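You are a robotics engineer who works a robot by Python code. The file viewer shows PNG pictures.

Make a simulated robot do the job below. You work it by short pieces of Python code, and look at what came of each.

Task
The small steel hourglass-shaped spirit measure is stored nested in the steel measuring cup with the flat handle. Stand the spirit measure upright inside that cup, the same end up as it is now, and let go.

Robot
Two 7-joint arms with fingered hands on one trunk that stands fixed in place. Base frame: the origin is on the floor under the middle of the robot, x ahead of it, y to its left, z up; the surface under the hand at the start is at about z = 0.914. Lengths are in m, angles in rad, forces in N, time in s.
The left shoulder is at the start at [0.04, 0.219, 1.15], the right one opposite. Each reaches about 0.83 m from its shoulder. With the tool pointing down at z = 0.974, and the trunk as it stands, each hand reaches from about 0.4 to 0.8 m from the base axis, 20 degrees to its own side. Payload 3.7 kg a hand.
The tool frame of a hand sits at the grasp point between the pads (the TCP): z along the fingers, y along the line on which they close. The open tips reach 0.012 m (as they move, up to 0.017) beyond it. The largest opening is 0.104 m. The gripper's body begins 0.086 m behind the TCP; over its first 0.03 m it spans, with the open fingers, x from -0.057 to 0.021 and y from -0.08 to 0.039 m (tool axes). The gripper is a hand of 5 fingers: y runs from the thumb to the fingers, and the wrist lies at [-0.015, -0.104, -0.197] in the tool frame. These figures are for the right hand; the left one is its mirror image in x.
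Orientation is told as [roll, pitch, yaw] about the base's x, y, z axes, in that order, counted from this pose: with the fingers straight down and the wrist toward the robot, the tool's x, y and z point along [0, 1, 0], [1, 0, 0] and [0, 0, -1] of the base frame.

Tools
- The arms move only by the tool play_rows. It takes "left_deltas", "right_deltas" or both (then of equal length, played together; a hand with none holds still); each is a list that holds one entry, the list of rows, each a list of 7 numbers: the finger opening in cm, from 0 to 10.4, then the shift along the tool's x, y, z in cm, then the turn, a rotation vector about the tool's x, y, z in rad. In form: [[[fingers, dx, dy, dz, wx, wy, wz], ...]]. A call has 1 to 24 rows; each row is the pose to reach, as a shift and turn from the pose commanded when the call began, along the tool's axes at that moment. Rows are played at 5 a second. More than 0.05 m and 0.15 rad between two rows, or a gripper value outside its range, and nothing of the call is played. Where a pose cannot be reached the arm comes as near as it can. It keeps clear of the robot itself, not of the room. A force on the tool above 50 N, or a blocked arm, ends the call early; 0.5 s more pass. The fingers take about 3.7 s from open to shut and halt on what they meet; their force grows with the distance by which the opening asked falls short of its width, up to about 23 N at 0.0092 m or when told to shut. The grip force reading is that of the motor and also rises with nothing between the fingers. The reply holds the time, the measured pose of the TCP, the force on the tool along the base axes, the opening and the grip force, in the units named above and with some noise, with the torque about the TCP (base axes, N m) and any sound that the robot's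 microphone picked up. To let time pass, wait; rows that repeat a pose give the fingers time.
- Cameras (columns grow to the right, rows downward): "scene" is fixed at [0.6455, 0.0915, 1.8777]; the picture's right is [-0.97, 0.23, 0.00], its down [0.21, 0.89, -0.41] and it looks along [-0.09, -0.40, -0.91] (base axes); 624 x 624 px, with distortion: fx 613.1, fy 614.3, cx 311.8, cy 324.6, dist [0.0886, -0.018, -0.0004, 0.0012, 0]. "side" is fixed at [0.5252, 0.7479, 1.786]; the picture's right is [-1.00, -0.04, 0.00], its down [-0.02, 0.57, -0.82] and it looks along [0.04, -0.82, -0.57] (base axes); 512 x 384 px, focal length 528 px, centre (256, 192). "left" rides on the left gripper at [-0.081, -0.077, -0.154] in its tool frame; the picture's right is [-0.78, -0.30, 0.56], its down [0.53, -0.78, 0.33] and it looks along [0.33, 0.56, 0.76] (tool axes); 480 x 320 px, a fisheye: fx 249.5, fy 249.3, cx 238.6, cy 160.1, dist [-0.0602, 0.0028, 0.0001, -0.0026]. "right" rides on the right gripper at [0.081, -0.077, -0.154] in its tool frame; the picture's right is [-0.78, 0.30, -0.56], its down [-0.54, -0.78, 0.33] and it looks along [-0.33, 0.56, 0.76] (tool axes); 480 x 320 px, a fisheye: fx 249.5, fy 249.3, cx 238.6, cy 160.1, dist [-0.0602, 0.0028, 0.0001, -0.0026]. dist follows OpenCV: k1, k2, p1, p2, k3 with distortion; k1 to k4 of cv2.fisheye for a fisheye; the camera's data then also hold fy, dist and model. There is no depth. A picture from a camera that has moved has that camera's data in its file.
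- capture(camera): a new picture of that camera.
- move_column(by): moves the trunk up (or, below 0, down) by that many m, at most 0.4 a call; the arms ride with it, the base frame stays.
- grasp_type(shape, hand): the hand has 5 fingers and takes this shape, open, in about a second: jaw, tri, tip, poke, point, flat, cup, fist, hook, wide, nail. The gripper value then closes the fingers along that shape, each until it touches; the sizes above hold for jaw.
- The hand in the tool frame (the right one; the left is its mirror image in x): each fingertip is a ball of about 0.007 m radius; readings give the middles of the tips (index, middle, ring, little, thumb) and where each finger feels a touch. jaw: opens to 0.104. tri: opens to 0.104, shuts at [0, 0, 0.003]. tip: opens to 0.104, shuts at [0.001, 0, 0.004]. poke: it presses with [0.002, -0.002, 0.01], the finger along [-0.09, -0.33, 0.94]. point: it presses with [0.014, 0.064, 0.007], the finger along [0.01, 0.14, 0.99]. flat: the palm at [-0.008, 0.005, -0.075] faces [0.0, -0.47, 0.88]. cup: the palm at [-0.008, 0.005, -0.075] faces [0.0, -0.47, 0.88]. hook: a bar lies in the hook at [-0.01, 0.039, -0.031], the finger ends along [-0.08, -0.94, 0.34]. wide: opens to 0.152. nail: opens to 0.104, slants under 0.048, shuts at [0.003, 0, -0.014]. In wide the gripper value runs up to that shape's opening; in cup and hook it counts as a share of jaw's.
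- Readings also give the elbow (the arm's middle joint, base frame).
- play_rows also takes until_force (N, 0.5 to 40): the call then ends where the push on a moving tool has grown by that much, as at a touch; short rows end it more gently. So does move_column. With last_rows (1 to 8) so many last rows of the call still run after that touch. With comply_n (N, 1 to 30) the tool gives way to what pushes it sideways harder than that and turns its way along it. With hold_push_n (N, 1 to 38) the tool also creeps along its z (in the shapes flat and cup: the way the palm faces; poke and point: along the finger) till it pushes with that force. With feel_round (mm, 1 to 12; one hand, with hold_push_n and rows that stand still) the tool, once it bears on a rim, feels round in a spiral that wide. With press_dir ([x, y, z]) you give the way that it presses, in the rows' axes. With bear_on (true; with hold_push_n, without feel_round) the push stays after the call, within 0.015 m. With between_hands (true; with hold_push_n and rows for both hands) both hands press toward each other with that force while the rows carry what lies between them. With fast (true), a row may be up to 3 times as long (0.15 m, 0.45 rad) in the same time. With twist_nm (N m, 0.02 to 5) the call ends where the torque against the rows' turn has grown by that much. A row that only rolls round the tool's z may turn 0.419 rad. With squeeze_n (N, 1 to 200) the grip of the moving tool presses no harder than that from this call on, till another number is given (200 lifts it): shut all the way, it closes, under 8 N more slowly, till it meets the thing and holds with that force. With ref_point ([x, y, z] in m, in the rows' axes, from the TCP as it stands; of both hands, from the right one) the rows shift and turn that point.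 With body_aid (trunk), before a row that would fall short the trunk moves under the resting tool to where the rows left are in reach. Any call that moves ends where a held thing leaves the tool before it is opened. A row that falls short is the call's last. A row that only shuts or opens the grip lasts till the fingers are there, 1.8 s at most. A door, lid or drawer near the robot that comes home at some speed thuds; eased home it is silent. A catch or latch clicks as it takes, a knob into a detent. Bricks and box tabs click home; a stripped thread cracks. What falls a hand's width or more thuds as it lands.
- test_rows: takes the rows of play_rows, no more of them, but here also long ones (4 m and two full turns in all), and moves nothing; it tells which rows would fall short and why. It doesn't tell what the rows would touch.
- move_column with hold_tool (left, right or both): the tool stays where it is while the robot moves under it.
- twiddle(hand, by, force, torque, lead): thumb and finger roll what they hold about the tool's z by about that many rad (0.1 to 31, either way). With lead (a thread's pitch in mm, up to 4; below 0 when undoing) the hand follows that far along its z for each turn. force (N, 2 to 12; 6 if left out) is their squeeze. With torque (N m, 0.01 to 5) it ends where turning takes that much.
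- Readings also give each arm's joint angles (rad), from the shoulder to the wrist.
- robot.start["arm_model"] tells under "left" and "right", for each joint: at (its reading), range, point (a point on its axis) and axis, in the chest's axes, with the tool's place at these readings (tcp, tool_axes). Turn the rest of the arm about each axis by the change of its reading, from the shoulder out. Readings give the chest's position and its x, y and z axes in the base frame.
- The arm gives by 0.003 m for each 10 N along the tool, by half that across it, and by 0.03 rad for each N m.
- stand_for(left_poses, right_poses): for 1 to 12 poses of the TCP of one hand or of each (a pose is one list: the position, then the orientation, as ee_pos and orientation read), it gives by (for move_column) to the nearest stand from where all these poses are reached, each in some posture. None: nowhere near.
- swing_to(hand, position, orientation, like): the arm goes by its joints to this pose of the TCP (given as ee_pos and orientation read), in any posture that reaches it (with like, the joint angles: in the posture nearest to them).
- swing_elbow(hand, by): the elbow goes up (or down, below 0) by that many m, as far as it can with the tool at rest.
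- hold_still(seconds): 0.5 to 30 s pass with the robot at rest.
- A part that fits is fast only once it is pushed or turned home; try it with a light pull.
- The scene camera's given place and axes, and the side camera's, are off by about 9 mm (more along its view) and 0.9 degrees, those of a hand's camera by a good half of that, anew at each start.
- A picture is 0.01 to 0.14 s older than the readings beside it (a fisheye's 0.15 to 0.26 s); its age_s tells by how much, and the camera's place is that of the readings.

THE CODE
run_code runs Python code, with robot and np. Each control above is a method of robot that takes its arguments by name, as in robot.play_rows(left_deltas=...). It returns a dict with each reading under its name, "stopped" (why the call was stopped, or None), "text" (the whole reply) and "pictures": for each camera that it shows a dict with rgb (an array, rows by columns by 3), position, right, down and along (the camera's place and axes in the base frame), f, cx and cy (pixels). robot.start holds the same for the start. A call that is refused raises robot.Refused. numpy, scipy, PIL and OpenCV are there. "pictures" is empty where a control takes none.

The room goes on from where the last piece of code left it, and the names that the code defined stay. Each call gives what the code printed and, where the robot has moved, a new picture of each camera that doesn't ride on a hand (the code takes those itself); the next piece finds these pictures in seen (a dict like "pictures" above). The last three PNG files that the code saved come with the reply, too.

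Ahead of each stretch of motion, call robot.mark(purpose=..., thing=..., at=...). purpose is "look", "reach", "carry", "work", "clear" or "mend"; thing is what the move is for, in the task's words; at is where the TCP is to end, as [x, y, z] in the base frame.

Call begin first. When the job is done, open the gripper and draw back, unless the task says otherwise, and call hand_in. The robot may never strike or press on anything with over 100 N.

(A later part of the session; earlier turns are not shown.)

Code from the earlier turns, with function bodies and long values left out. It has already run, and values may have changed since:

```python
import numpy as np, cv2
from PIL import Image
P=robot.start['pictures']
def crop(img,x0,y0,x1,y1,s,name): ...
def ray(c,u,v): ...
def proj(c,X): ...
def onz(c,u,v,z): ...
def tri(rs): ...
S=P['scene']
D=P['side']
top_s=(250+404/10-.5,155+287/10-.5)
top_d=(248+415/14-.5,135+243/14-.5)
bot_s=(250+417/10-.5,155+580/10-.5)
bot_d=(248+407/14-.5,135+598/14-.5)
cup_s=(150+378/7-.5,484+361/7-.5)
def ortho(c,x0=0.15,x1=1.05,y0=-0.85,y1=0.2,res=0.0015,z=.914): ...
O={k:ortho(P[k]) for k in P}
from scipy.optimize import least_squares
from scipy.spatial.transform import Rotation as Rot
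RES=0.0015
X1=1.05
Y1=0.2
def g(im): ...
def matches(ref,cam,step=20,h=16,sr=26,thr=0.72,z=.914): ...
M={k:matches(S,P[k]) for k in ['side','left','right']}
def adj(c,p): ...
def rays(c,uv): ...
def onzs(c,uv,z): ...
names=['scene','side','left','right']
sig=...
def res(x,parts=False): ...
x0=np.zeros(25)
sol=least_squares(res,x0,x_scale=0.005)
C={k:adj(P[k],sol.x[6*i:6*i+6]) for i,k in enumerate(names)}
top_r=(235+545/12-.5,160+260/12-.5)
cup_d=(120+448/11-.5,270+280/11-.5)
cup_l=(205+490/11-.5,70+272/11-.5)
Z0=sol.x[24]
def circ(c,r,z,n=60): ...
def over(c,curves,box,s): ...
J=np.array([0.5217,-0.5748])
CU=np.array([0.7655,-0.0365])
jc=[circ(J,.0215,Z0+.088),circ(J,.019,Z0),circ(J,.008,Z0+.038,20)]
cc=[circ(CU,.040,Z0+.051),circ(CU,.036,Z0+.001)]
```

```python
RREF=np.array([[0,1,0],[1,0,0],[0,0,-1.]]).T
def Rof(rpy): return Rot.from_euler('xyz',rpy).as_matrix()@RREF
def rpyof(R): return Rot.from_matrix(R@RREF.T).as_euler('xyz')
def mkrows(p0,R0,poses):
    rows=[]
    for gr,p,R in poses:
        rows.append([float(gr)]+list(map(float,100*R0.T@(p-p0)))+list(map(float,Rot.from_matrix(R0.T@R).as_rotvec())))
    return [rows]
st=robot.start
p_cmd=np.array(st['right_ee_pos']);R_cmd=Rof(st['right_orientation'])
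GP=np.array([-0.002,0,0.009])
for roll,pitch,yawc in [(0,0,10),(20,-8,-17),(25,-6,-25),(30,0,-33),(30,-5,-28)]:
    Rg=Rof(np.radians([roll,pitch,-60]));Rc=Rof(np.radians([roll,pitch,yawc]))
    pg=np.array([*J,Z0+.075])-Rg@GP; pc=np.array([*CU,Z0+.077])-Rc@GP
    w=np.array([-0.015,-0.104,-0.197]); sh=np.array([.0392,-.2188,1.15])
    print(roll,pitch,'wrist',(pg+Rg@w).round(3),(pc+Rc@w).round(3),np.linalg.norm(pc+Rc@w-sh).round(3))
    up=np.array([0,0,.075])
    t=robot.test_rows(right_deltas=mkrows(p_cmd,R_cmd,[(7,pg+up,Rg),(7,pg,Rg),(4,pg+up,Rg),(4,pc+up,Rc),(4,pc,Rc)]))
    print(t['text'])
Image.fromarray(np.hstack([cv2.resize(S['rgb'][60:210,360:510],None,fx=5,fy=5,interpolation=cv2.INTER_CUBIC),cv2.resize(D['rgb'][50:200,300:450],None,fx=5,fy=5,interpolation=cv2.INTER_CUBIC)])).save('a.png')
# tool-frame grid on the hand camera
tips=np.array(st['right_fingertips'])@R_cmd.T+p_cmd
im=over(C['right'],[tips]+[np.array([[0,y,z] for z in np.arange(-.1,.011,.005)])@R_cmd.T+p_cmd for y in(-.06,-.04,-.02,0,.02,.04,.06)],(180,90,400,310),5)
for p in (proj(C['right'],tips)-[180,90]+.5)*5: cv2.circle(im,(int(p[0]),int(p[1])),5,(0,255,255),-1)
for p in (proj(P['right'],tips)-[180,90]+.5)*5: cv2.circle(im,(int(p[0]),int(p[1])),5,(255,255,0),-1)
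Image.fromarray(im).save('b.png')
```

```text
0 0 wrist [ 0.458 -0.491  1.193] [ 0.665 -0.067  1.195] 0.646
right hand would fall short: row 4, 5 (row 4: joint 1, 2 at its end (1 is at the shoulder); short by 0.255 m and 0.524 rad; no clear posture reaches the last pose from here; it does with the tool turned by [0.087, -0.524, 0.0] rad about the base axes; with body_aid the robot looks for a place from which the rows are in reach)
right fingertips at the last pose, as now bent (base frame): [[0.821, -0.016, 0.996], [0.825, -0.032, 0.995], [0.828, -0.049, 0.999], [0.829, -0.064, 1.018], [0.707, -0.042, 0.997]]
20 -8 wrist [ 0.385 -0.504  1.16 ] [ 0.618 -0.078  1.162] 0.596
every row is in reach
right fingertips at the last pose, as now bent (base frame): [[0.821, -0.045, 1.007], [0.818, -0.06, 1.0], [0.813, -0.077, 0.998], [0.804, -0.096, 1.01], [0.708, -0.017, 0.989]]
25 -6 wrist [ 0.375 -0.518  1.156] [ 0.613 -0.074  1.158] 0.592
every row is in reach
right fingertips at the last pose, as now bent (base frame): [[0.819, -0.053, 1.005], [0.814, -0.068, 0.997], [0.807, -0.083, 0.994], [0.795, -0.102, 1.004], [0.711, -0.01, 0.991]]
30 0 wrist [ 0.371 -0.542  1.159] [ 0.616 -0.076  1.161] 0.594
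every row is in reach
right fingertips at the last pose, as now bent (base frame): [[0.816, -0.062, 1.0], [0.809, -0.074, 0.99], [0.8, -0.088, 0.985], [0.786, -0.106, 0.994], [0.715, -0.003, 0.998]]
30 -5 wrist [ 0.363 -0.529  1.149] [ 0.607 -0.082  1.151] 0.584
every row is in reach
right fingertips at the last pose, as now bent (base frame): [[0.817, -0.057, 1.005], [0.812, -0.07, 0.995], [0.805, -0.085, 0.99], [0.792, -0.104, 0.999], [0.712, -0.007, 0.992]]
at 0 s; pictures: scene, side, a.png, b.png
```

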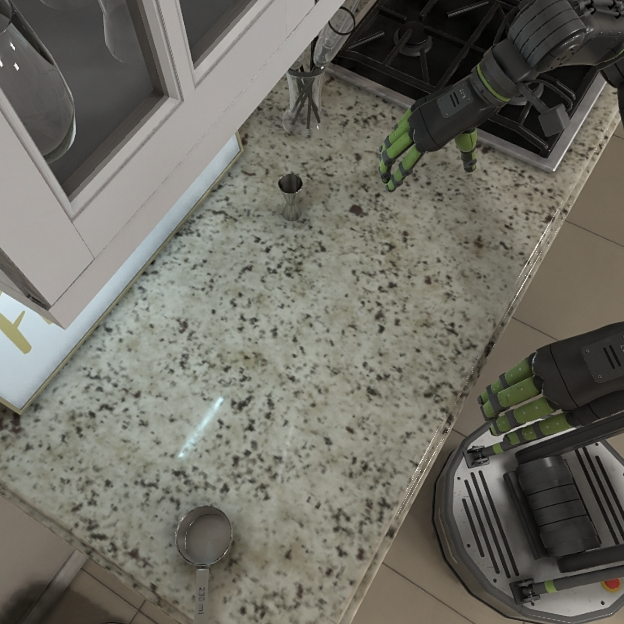

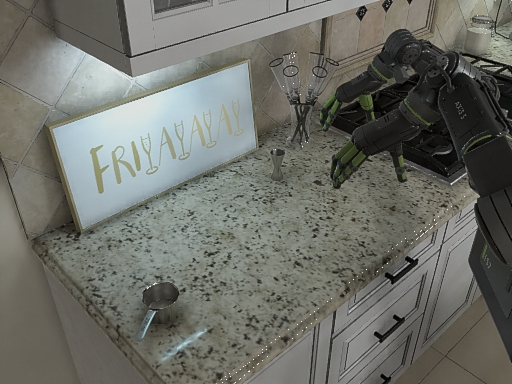

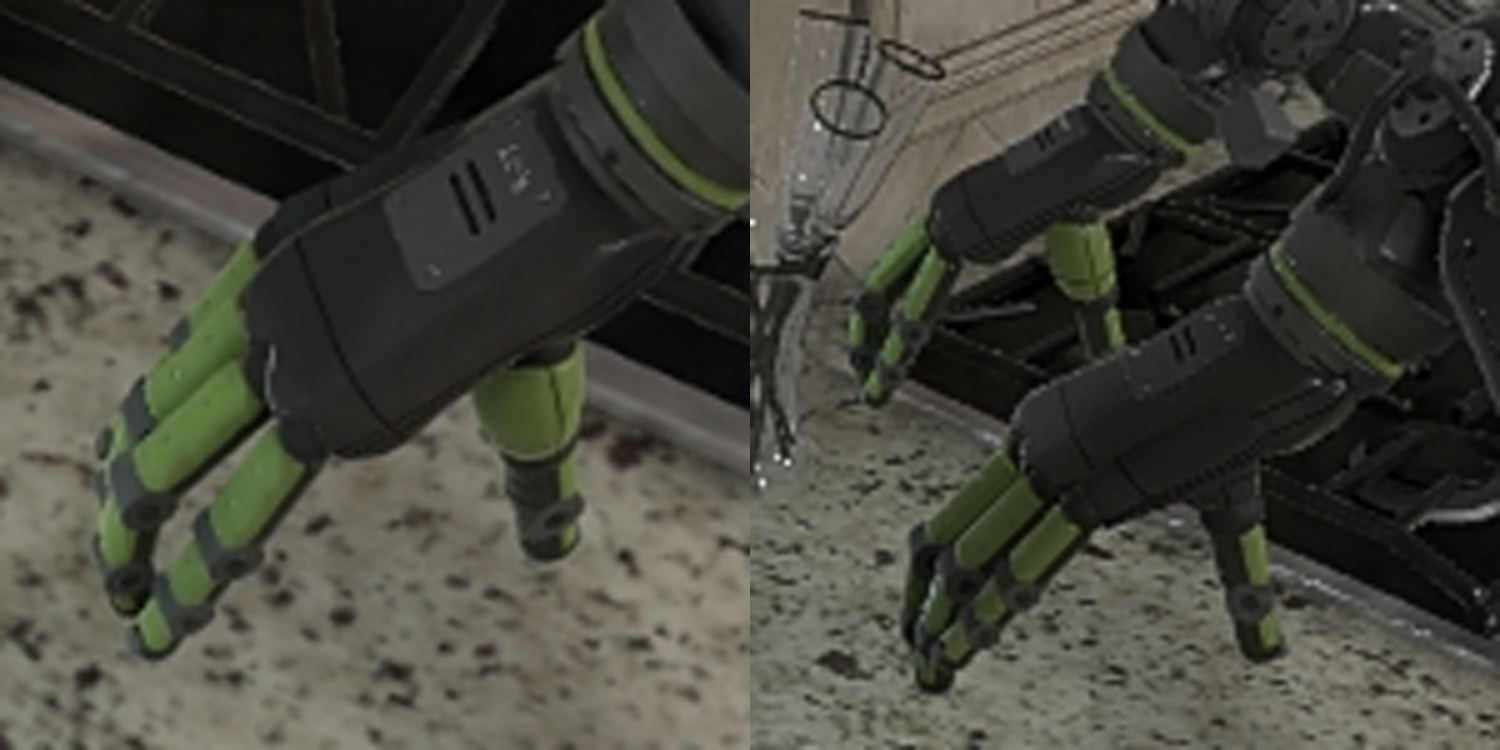

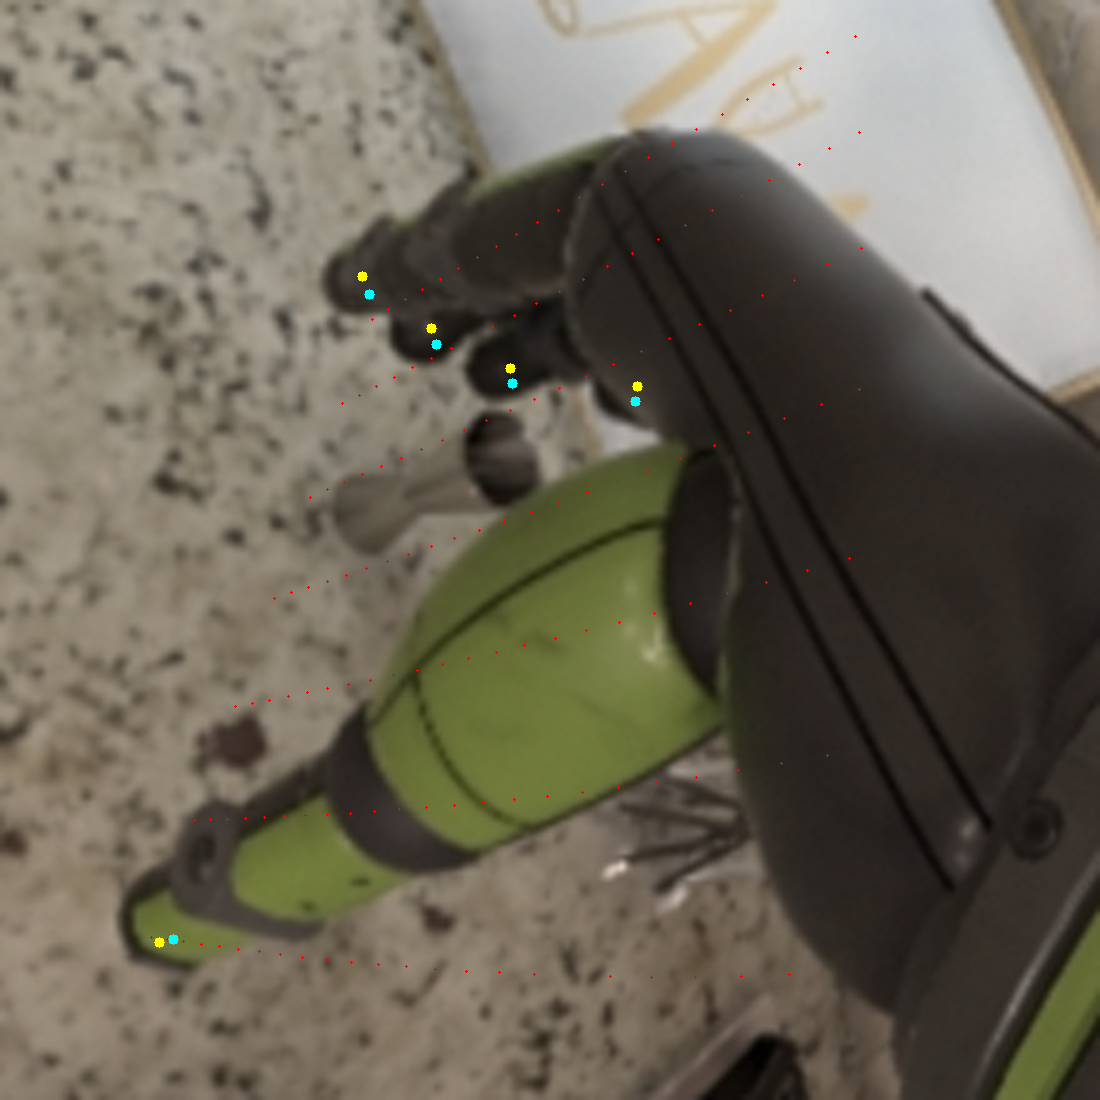

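```python
from scipy.spatial.transform import Slerp
def sm(t): return t*t*(3-2*t)
def slerp(Ra,Rb,s): return Ra@Rot.from_rotvec(s*Rot.from_matrix(Ra.T@Rb).as_rotvec()).as_matrix()
def play(poses,**kw):
    global p_cmd,R_cmd
    r=robot.play_rows(right_deltas=mkrows(p_cmd,R_cmd,poses),**kw)
    if r['stopped'] is None: p_cmd,R_cmd=poses[-1][1].copy(),poses[-1][2].copy()
    else: p_cmd,R_cmd=np.array(r['right_ee_pos']),Rof(r['right_orientation'])
    return r
def show(r): print('\n'.join(l for l in r['text'].split('\n') if not l.startswith('left_')))
Rg=Rof(np.radians([22,-8,-58]))
pg=np.array([*J,Z0+.075])-Rg@GP
ppre=pg+np.array([0,0,.055])
robot.mark(purpose='reach',thing='small steel hourglass-shaped spirit measure',at=list(map(float,pg)))
r=robot.grasp_type(shape='tri',hand='right'); show(r)
N=13;ps=[]
mid=np.array([ppre[0]-.02,ppre[1]+.02,p_cmd[2]-.04])
for i in range(1,N+1):
    s=sm(i/N); p=(1-s)**2*p_cmd+2*s*(1-s)*mid+s*s*ppre
    ps.append((10.4-3.4*i/N,p,slerp(R_cmd,Rg,s)))
t=robot.test_rows(right_deltas=mkrows(p_cmd,R_cmd,ps)); print(t['text'])
if 'every row is in reach' in t['text']:
    r1=play(ps); show(r1); print(ppre,rpyof(Rg))
    c1=robot.capture(camera='right'); print(c1.keys())
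    H1=c1['pictures']['right']
    Image.fromarray(over(H1,jc,(0,0,480,320),3)).save('a.png')
```

```text
clock: 0.9
right_ee_pos: [0.3451, -0.4193, 1.1712]
right_orientation: [0.002, -0.001, 0.0]
right_contact_force: [1.1, -0.2, -0.3]
right_ft_torque: [0.0, 0.04, 0.0]
right_grip_width: 0.1022
right_grasp_force: 0.1
right_shape: tri
right_fingertips: [[0.0081, 0.0584, 0.0028], [-0.0095, 0.0594, 0.0045], [-0.0248, -0.0079, -0.05], [-0.0367, -0.0089, -0.0552], [0.0004, -0.06, 0.0023]]
right_joint angles: [0.691, 1.792, -0.017, 1.993, 1.784, -1.506, 0.408]
right_elbow: [0.0115, -0.5296, 1.2171]
trunk travel left (down, up): [-0.387, 0.084]
chest position: [-0.0002, -0.0022, 1.1494]
chest axes: [[1.0, 0.0, -0.0005], [0.0, 1.0, 0.0022], [0.0005, -0.0022, 1.0]]
every row is in reach
right fingertips at the last pose, as now bent (base frame): [[0.558, -0.616, 1.061], [0.546, -0.626, 1.054], [0.477, -0.583, 1.088], [0.467, -0.588, 1.089], [0.49, -0.522, 1.043]]
clock: 4.6
right_ee_pos: [0.5196, -0.5726, 1.0532]
right_orientation: [0.379, -0.136, -1.013]
right_contact_force: [0.5, -1.3, 0.1]
right_ft_torque: [0.01, 0.0, 0.01]
right_grip_width: 0.0705
right_grasp_force: 0.0
right_shape: tri
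right_fingertips: [[0.0088, 0.0419, 0.0032], [-0.0086, 0.043, 0.004], [-0.0248, -0.0071, -0.0566], [-0.0351, -0.0087, -0.0625], [0.0005, -0.043, 0.0031]]
right_joint angles: [-0.264, 1.885, 0.178, 1.627, 1.159, -0.88, 1.525]
right_elbow: [0.0868, -0.5219, 1.2432]
right joints allow a turn about the tool's z of: [1.92, -2.094]
trunk travel left (down, up): [-0.387, 0.084]
chest position: [0.0016, -0.0036, 1.1486]
chest axes: [[1.0, 0.0, -0.0011], [0.0, 1.0, 0.0024], [0.0011, -0.0024, 1.0]]
[ 0.51974276 -0.57453063  1.05092137] [ 0.38397244 -0.13962634 -1.01229097]
dict_keys(['stopped', 'text', 'taken', 'pictures'])
at 5 s; pictures: scene, side, a.png
```

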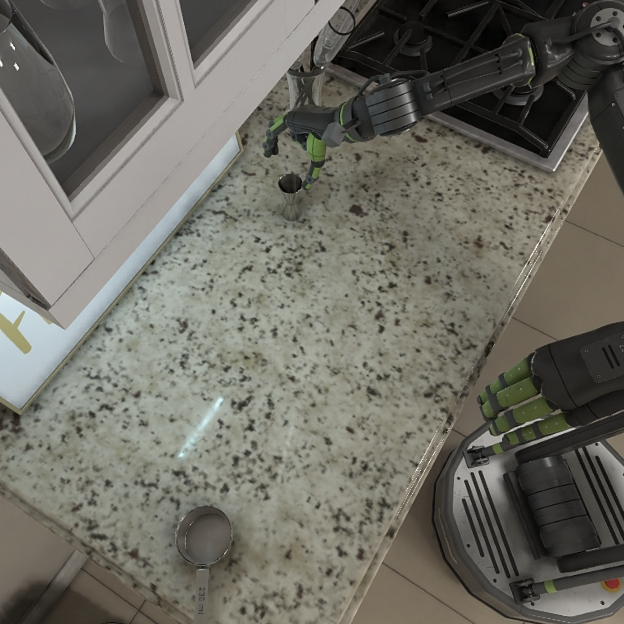

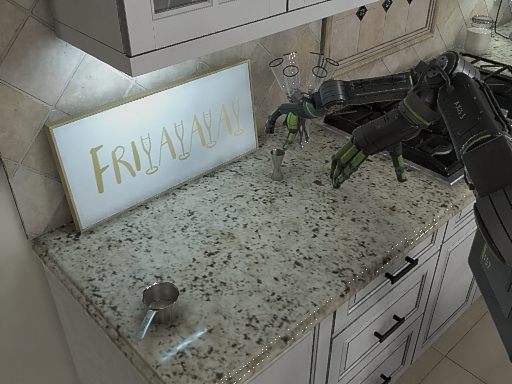

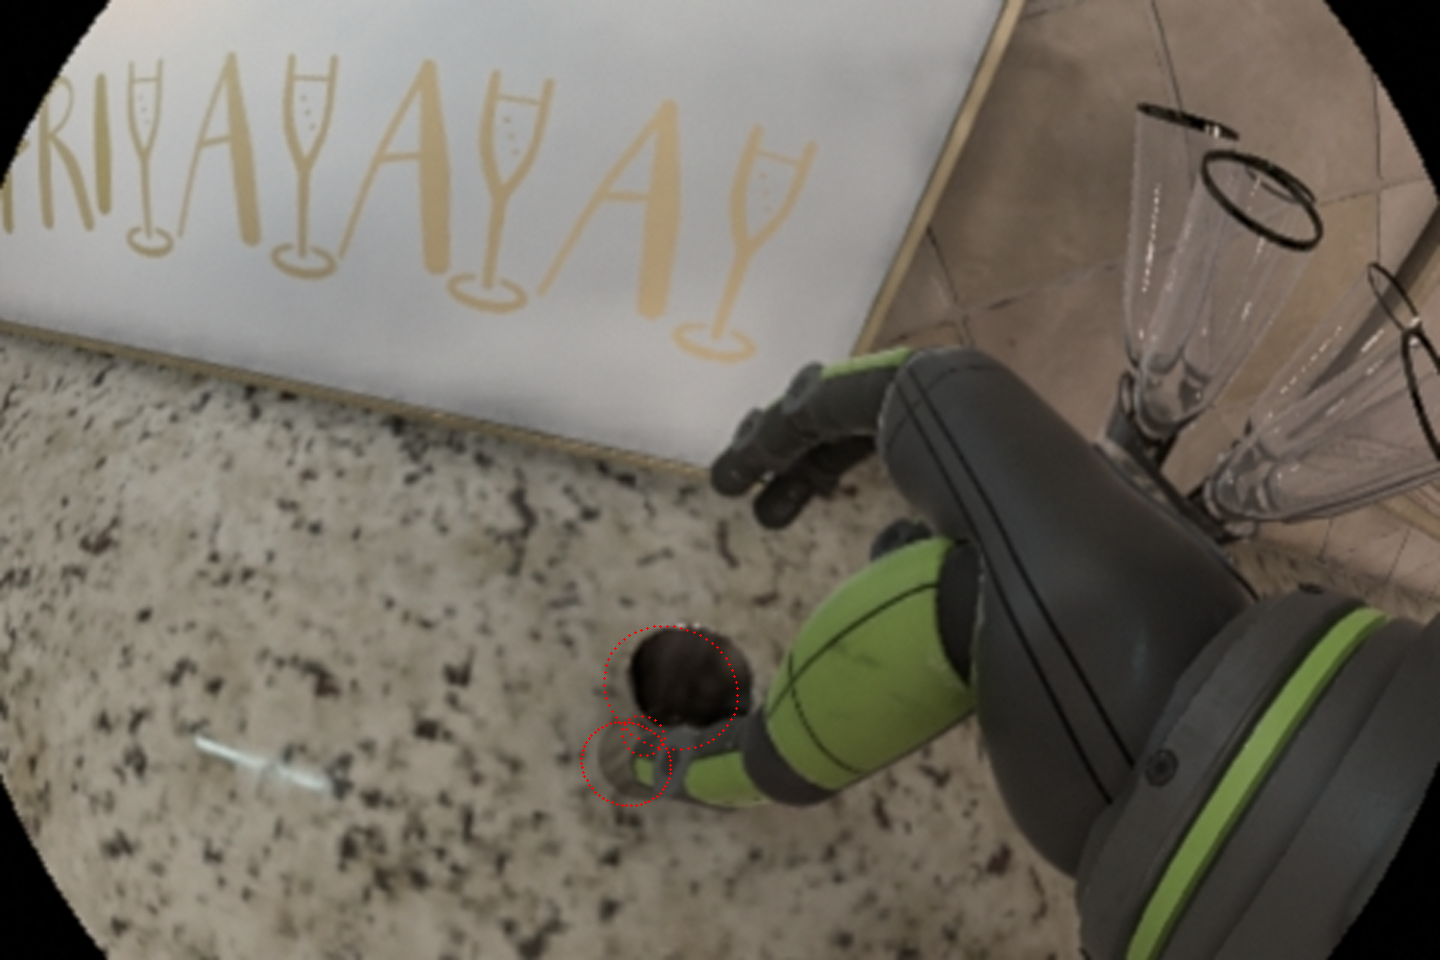

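```python
H1=robot.capture(camera='right')['pictures']['right']
print(H1['position'],c1['pictures']['right']['position'])
seen1=dict(seen)
def tipsw(r,h='right'): return np.array(r[h+'_fingertips'])@Rof(r[h+'_orientation']).T+np.array(r[h+'_ee_pos'])
def balls(c,T,rad=.007):
    out=[]
    for p in T:
        d=p-c['position'];d/=np.linalg.norm(d);a=np.cross(d,[0,0,1.]);a/=np.linalg.norm(a);b=np.cross(d,a)
        t=np.linspace(0,2*np.pi,24)[:,None];out.append(p+rad*(a*np.cos(t)+b*np.sin(t)))
    return out
views=[('side',P['side'],M['side']),('left',P['left'],M['left']),('right',P['right'],M['right']),('right',H1,matches(S,H1,step=12))]
print(len(views[-1][2]))
tipobs=[]
def res2(x,parts=False):
    pr={k:x[6*i:6*i+6] for i,k in enumerate(names)}; z=x[24]; Sc=adj(S,pr['scene']); r=[]
    for vi,(k,c,m) in enumerate(views):
        a=np.array([q[0] for q in m.values()]);b=np.array([q[1] for q in m.values()])
        nz=x[25+6*vi:31+6*vi]
        e=(proj(adj(c,pr[k]+nz),onzs(Sc,a,z))-b)/0.3
        n=np.linalg.norm(e,axis=1,keepdims=True)
        if parts: print(k,np.median(n)*.3,(n>4).sum(),nz.round(4))
        r.append((e*np.sqrt(np.log1p(n**2))/np.maximum(n,1e-9)).ravel())
        r.append(nz/np.array([.0005]*3+[.0015]*3))
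    for k,c,X,uv,s in tipobs:
        e=(proj(adj(c,pr[k]),X)[0]-uv); r.append(e/s)
        if parts: print(' tip',k,e.round(2))
    for k in names: r.append(pr[k]/sig[k])
    r.append([(z-.914)/.003])
    return np.concatenate(r)
def solve():
    global C,PR,Z0,Jt,CUt
    x0=np.zeros(25+6*len(views));x0[:25]=sol.x[:25]
    s=least_squares(res2,x0,x_scale=0.005);res2(s.x,True);print(s.x[:24].reshape(4,6).round(4),s.x[24])
    PR={k:s.x[6*i:6*i+6] for i,k in enumerate(names)};C={k:adj(P[k],PR[k]) for k in names};Z0=s.x[24]
    Jt=tri([ray(C['scene'],*top_s),ray(C['side'],*top_d),ray(C['right'],*top_r)])[0]
    CUt=tri([ray(C['scene'],*cup_s),ray(C['side'],*cup_d),ray(C['left'],*cup_l)])[0]
    print('J',Jt,'cup',CUt)
solve()
T1=tipsw(r1)[[0,1,4]]
J=Jt[:2];jc=[circ(J,.0212,Z0+.088),circ(J,.0187,Z0)]
a=adj(seen1['scene'],PR['scene']);b=adj(seen1['side'],PR['side']);h=adj(H1,PR['right'])
Image.fromarray(np.hstack([over(a,jc+balls(a,T1),(255,130,335,225),9),over(b,jc+balls(b,T1),(250,95,320,190),9)])).save('a.png')
Image.fromarray(over(h,jc+balls(h,T1),(180,135,300,280),7)).save('b.png')
```

```text
[ 0.4821 -0.4782  1.2124] [ 0.4821 -0.4782  1.2124]
333
side 0.06375625544877249 1 [-0.     -0.      0.     -0.0001  0.0001  0.0001]
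left 0.0673958018096924 10 [ 0.0001 -0.     -0.     -0.0004  0.0005  0.0002]
right 0.08413822218845572 13 [ 0.0001 -0.0003 -0.0005  0.0023  0.0012  0.0006]
right 0.1567501654900747 42 [-0.0002  0.0003  0.0004 -0.0025 -0.0012 -0.0006]
[[ 0.0012 -0.0055  0.0028  0.0064  0.0085  0.0036]
 [-0.0038 -0.0007  0.009  -0.0044  0.0037  0.0052]
 [ 0.0042 -0.0009 -0.003  -0.0042  0.0051  0.0022]
 [-0.0017 -0.0002 -0.0067 -0.0024  0.0007  0.0003]] 0.913400252014068
J [ 0.51790717 -0.57670139  1.00025495] cup [ 0.76304723 -0.04088002  0.962871  ]
at 5 s; pictures: a.png, b.png
```

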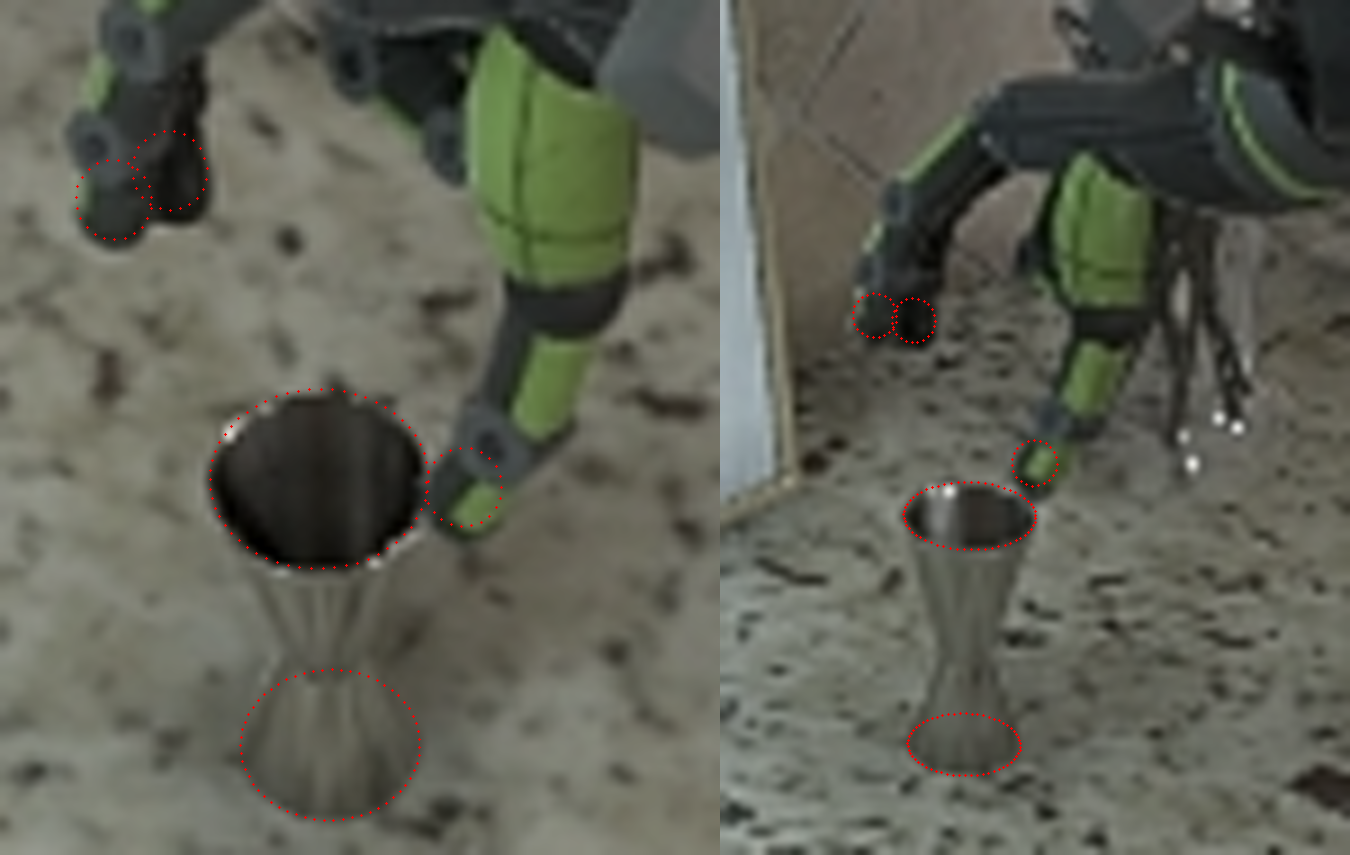

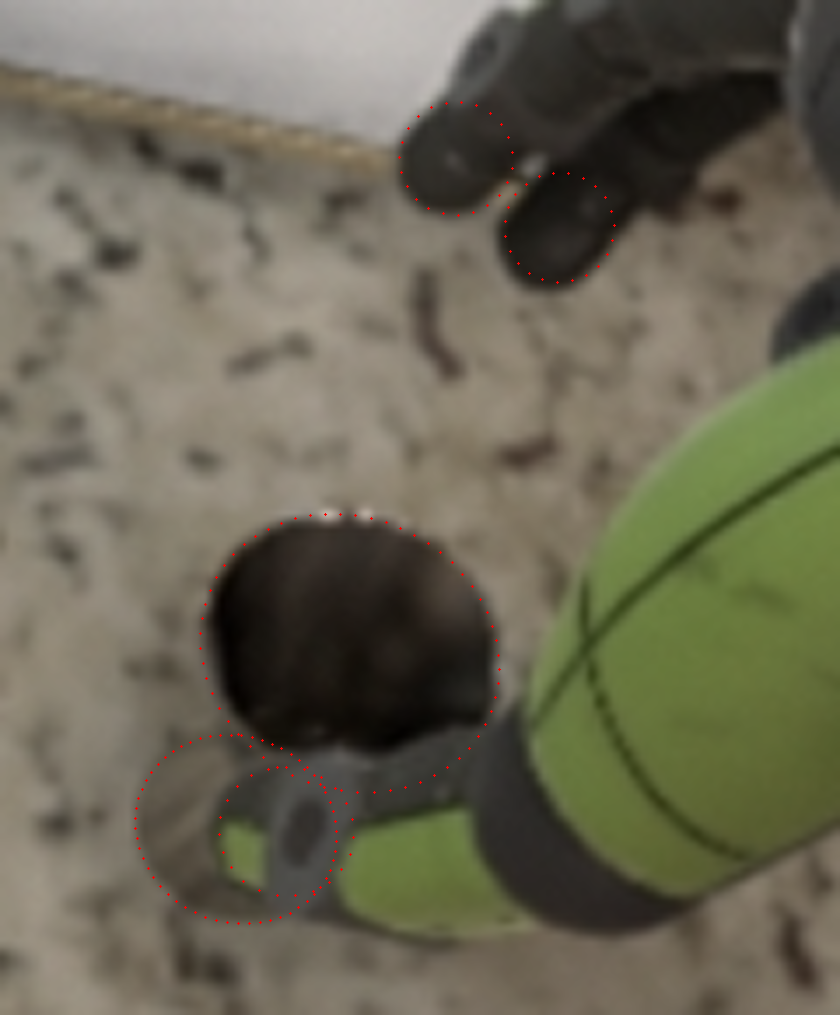

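```python
GP=np.array([0.001,0,0.0035]); HG=0.071
Rg=Rof(np.radians([26,-5,-59])); Rc=Rof(np.radians([26,-5,-26]))
pg=np.array([*J,Z0+HG])-Rg@GP
pc=np.array([*CUt[:2],Z0+HG+.002])-Rc@GP
print(np.linalg.norm(pc+Rc@w-sh),np.linalg.norm(pc+[0,0,.075]+Rc@w-sh))
robot.mark(purpose='reach',thing='small steel hourglass-shaped spirit measure',at=list(map(float,pg)))
N=6;ps=[]
for i in range(1,N+1):
    s=sm(i/N); s2=sm(min(1,i/4))
    p=p_cmd+(pg-p_cmd)*np.array([s2,s2,s])
    ps.append((7-1.2*i/N,p,slerp(R_cmd,Rg,s2)))
r2=play(ps); show(r2); print(pg)
H2=robot.capture(camera='right')['pictures']['right']
if r2['stopped'] is None and np.linalg.norm(np.array(r2['right_ee_pos'])-pg)<.004:
    r3=play([(0,pg,Rg)]*2,squeeze_n=6); show(r3)
    H3=robot.capture(camera='right')['pictures']['right']
    Image.fromarray(np.hstack([over(adj(H,PR['right']),jc,(170,135,300,280),6) for H in(H2,H3)])).save('a.png')
```

```text
0.5887366934444326 0.5934783771474272
clock: 6.2
right_ee_pos: [0.5169, -0.5739, 0.9888]
right_orientation: [0.456, -0.086, -1.027]
right_contact_force: [-0.6, -0.1, -0.4]
right_ft_torque: [0.01, 0.02, 0.01]
right_grip_width: 0.0577
right_grasp_force: 0.0
right_shape: tri
right_fingertips: [[0.0084, 0.0367, 0.0035], [-0.0088, 0.0355, 0.0039], [-0.0251, -0.0073, -0.0546], [-0.0351, -0.0087, -0.0625], [-0.0001, -0.0365, 0.0028]]
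right_joint angles: [-0.332, 1.766, 0.154, 1.637, 1.049, -0.771, 1.62]
right_elbow: [0.0796, -0.5291, 1.2062]
right joints allow a turn about the tool's z of: [1.92, -0.524]
trunk travel left (down, up): [-0.387, 0.084]
chest position: [0.0015, -0.0037, 1.1486]
chest axes: [[1.0, 0.0, -0.001], [0.0, 1.0, 0.0025], [0.001, -0.0025, 1.0]]
[ 0.51570007 -0.57775226  0.98709736]
at 6 s; pictures: scene, side
```

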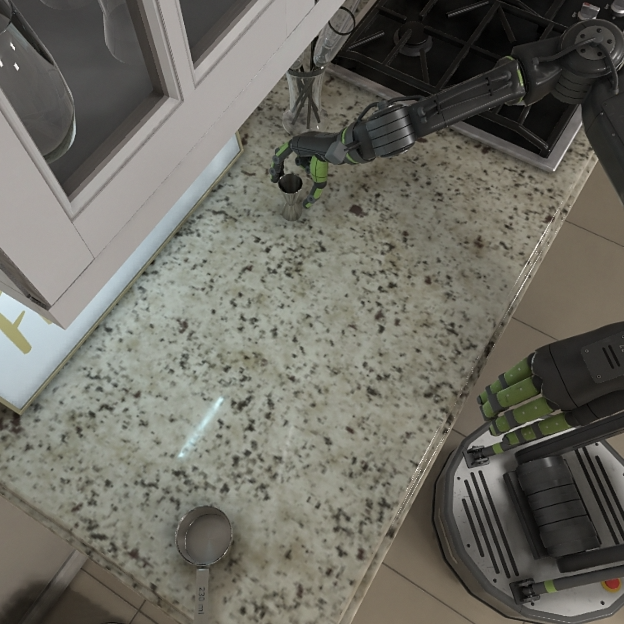

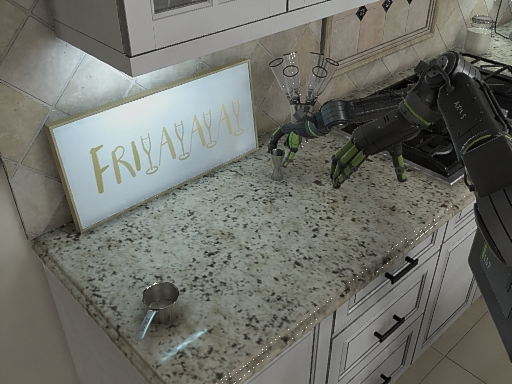

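```python
H2=robot.capture(camera='right')['pictures']['right']
views.append(('right',H2,matches(S,H2,step=10)))
solve()
J=Jt[:2];jc=[circ(J,.0212,Jt[2]),circ(J,.0187,Z0)]
T2=tipsw(r2)[[0,1,4]]
print(T2, np.linalg.norm(T2[:,:2]-J,axis=1))
Rm=Rof(r2['right_orientation']);pm=np.array(r2['right_ee_pos'])
print('jigger in tool',Rm.T@(np.array([*J,Z0+HG])-pm))
a=adj(seen['scene'],PR['scene']);b=adj(seen['side'],PR['side']);h=adj(H2,PR['right'])
Image.fromarray(np.hstack([over(a,jc+balls(a,T2),(255,130,335,225),9),over(b,jc+balls(b,T2),(250,95,320,190),9)])).save('a.png')
Image.fromarray(over(h,jc+balls(h,T2),(180,135,300,280),7)).save('b.png')
```

```text
side 0.06019832862986046 1 [-0.      0.      0.     -0.0001  0.0001  0.0001]
left 0.07057784729575292 10 [ 0.0001 -0.     -0.     -0.0004  0.0004  0.0002]
right 0.09267528444393462 13 [ 0.0001 -0.0002 -0.0004  0.0023  0.0016  0.0001]
right 0.1513470576399624 42 [-0.0005 -0.0001  0.0016 -0.0018 -0.0008 -0.0009]
right 0.23170361306553455 108 [ 0.0004  0.0003 -0.0013 -0.0007 -0.0007  0.0008]
[[ 0.0006 -0.0048 -0.0011  0.0058  0.0079  0.0033]
 [-0.0044  0.0003  0.0027 -0.0045  0.0031  0.0051]
 [ 0.0032 -0.0002 -0.0032 -0.0042  0.0048  0.0018]
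 [-0.0019 -0.0001 -0.007  -0.0021  0.0004  0.0006]] 0.9113649107756897
J [ 0.51914587 -0.57769733  0.99860689] cup [ 0.76535472 -0.0390554   0.96110402]
[[ 0.54356599 -0.60044965  0.99250691]
 [ 0.53023577 -0.60790832  0.98449983]
 [ 0.49917711 -0.54237706  0.98311639]] [0.03337679 0.03218213 0.04057429]
jigger in tool [-0.00302857  0.00384252  0.00607757]
at 6 s; pictures: a.png, b.png
```

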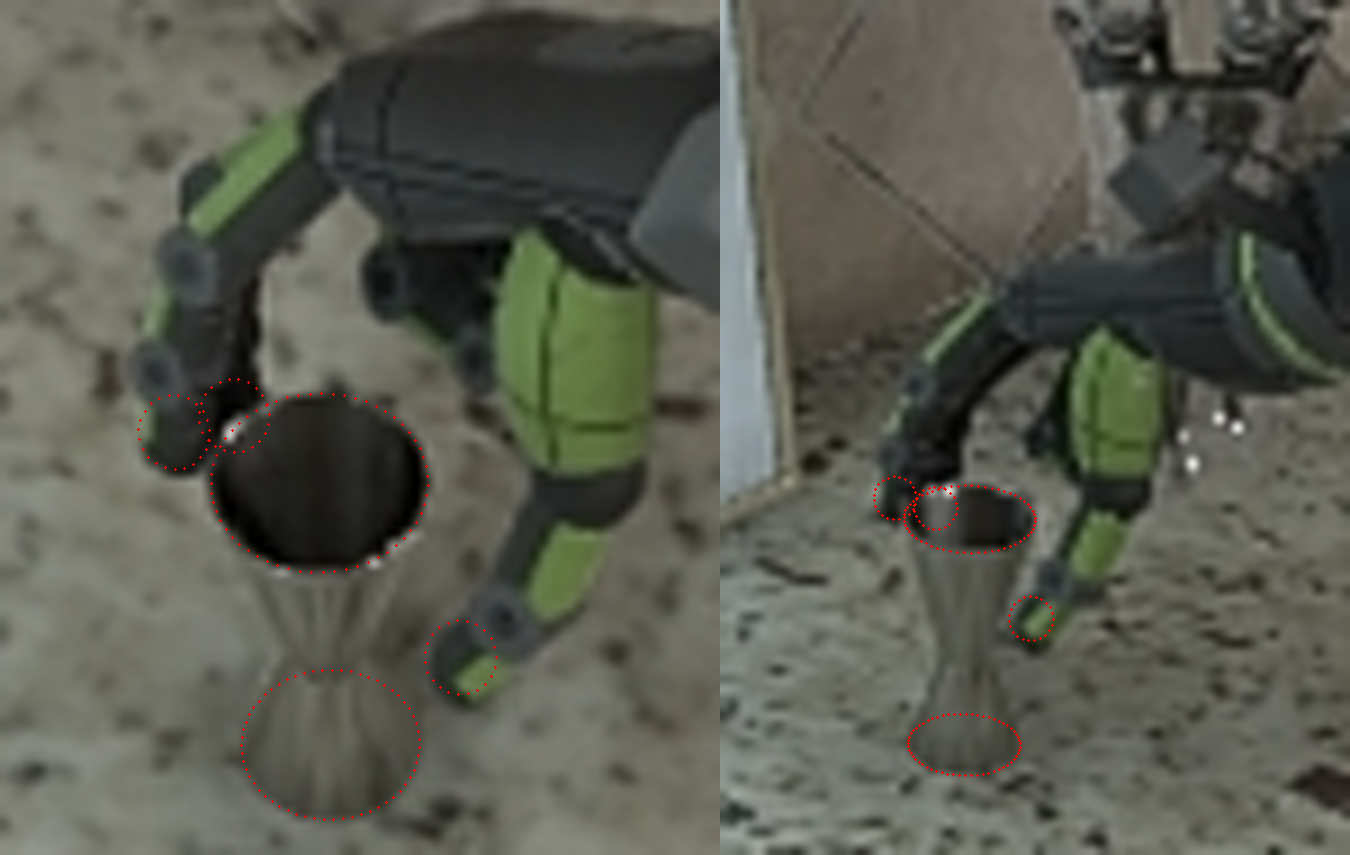

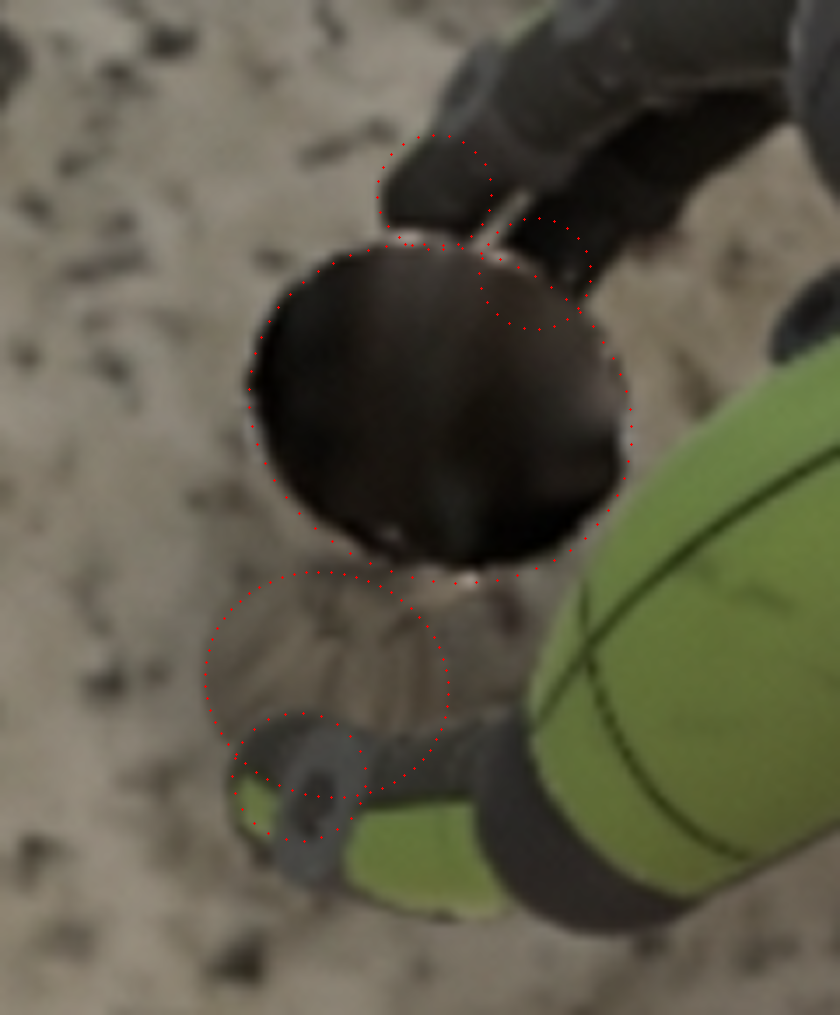

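```python
p_cmd=pm.copy()
pg=pm+Rm@np.array([-.003,.0042,.003])
robot.mark(purpose='reach',thing='small steel hourglass-shaped spirit measure',at=list(map(float,pg)))
r3=play([(5.3,pg,Rg),(4.8,pg,Rg),(0,pg,Rg)],squeeze_n=6); show(r3); print(pg)
H3=robot.capture(camera='right')['pictures']['right']
h=adj(H3,PR['right'])
Image.fromarray(over(h,jc+balls(h,tipsw(r3)[[0,1,4]]),(180,135,300,280),7)).save('b.png')
```

```text
clock: 8.7
right_ee_pos: [0.5175, -0.5791, 0.9864]
right_orientation: [0.453, -0.084, -1.029]
right_contact_force: [0.3, 0.6, 0.3]
right_mean force: [0.01, -0.09, 0.13]
right_ft_torque: [0.02, 0.0, 0.01]
right_grip_width: 0.0298
right_grasp_force: 4.0
right_shape: tri
right_fingertips: [[0.009, 0.0223, 0.0026], [-0.0092, 0.0169, 0.0043], [-0.0245, -0.0063, -0.058], [-0.0364, -0.0078, -0.0644], [0.0001, -0.0236, 0.003]]
right_touch: [[0.0091, 0.0163, 0.0015], [-0.0046, 0.0132, 0.0028], -, -, [0.001, -0.0179, 0.0018]]
right_joint angles: [-0.351, 1.772, 0.157, 1.618, 1.059, -0.75, 1.613]
right_elbow: [0.0814, -0.5308, 1.2082]
right joints allow a turn about the tool's z of: [1.745, -0.175]
trunk travel left (down, up): [-0.387, 0.084]
chest position: [0.0016, -0.0037, 1.1486]
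chest axes: [[1.0, 0.0, -0.0011], [0.0, 1.0, 0.0025], [0.0011, -0.0025, 1.0]]
[ 0.51806899 -0.57848601  0.98516105]
at 9 s; pictures: scene, side, b.png
```

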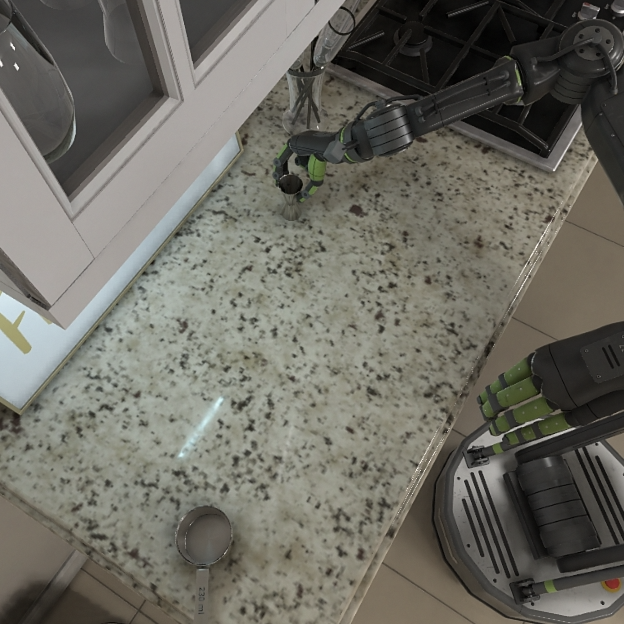

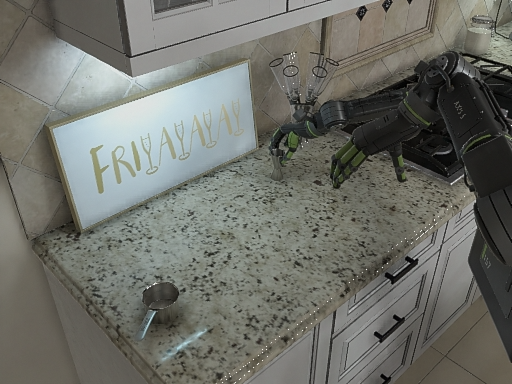

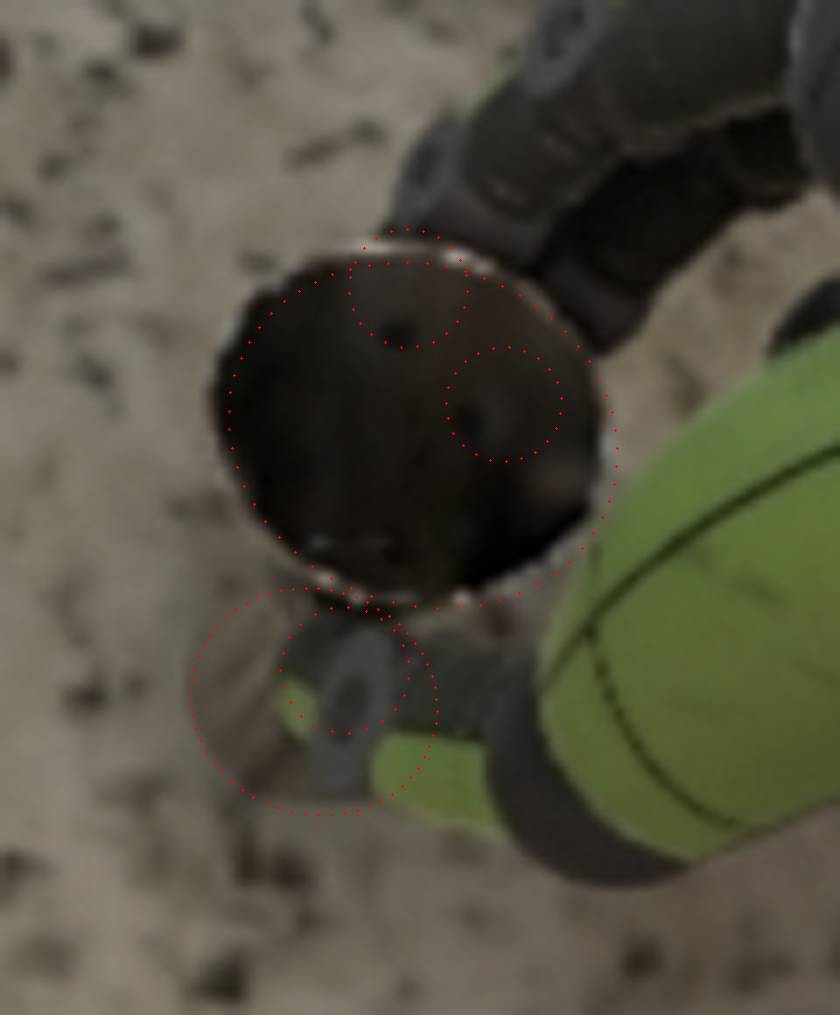

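```python
pm=np.array(r3['right_ee_pos']);Rm=Rof(r3['right_orientation'])
GPa=Rm.T@(np.array([*J,Z0+HG])-pm)+[.001,0,0]; print(GPa)
CU=CUt[:2].copy()
pc=np.array([*CU,Z0+HG+.002])-Rc@GPa
pab=pc+[0,0,.075]
robot.mark(purpose='carry',thing='small steel hourglass-shaped spirit measure',at=list(map(float,pc)))
N=24;ps=[]
for i in range(1,N+1):
    s=sm(max(0,(i-3)/(N-3))); sz=sm(min(1,i/8))
    ps.append((0,p_cmd+(pab-p_cmd)*np.array([s,s,sz]),slerp(R_cmd,Rc,s)))
t=robot.test_rows(right_deltas=mkrows(p_cmd,R_cmd,ps)); print(t['text'])
if 'every row is in reach' in t['text']:
    r4=play(ps); show(r4); print(pab,rpyof(Rc))
```

```text
[ 0.00117147 -0.00069035  0.00452243]
right hand would fall short: row 17, 18, 19, 20, 21, 22, 23, 24 (row 17: joint 1, 2 at its end (1 is at the shoulder); short by 0.016 m and 0.017 rad; another posture of the arm reaches the last pose; with body_aid the robot looks for a place from which the rows are in reach)
right fingertips at the last pose, as now bent (base frame): [[0.787, -0.044, 1.066], [0.776, -0.056, 1.057], [0.732, -0.082, 1.104], [0.726, -0.092, 1.105], [0.742, -0.031, 1.058]]
at 9 s; pictures: scene, side
```

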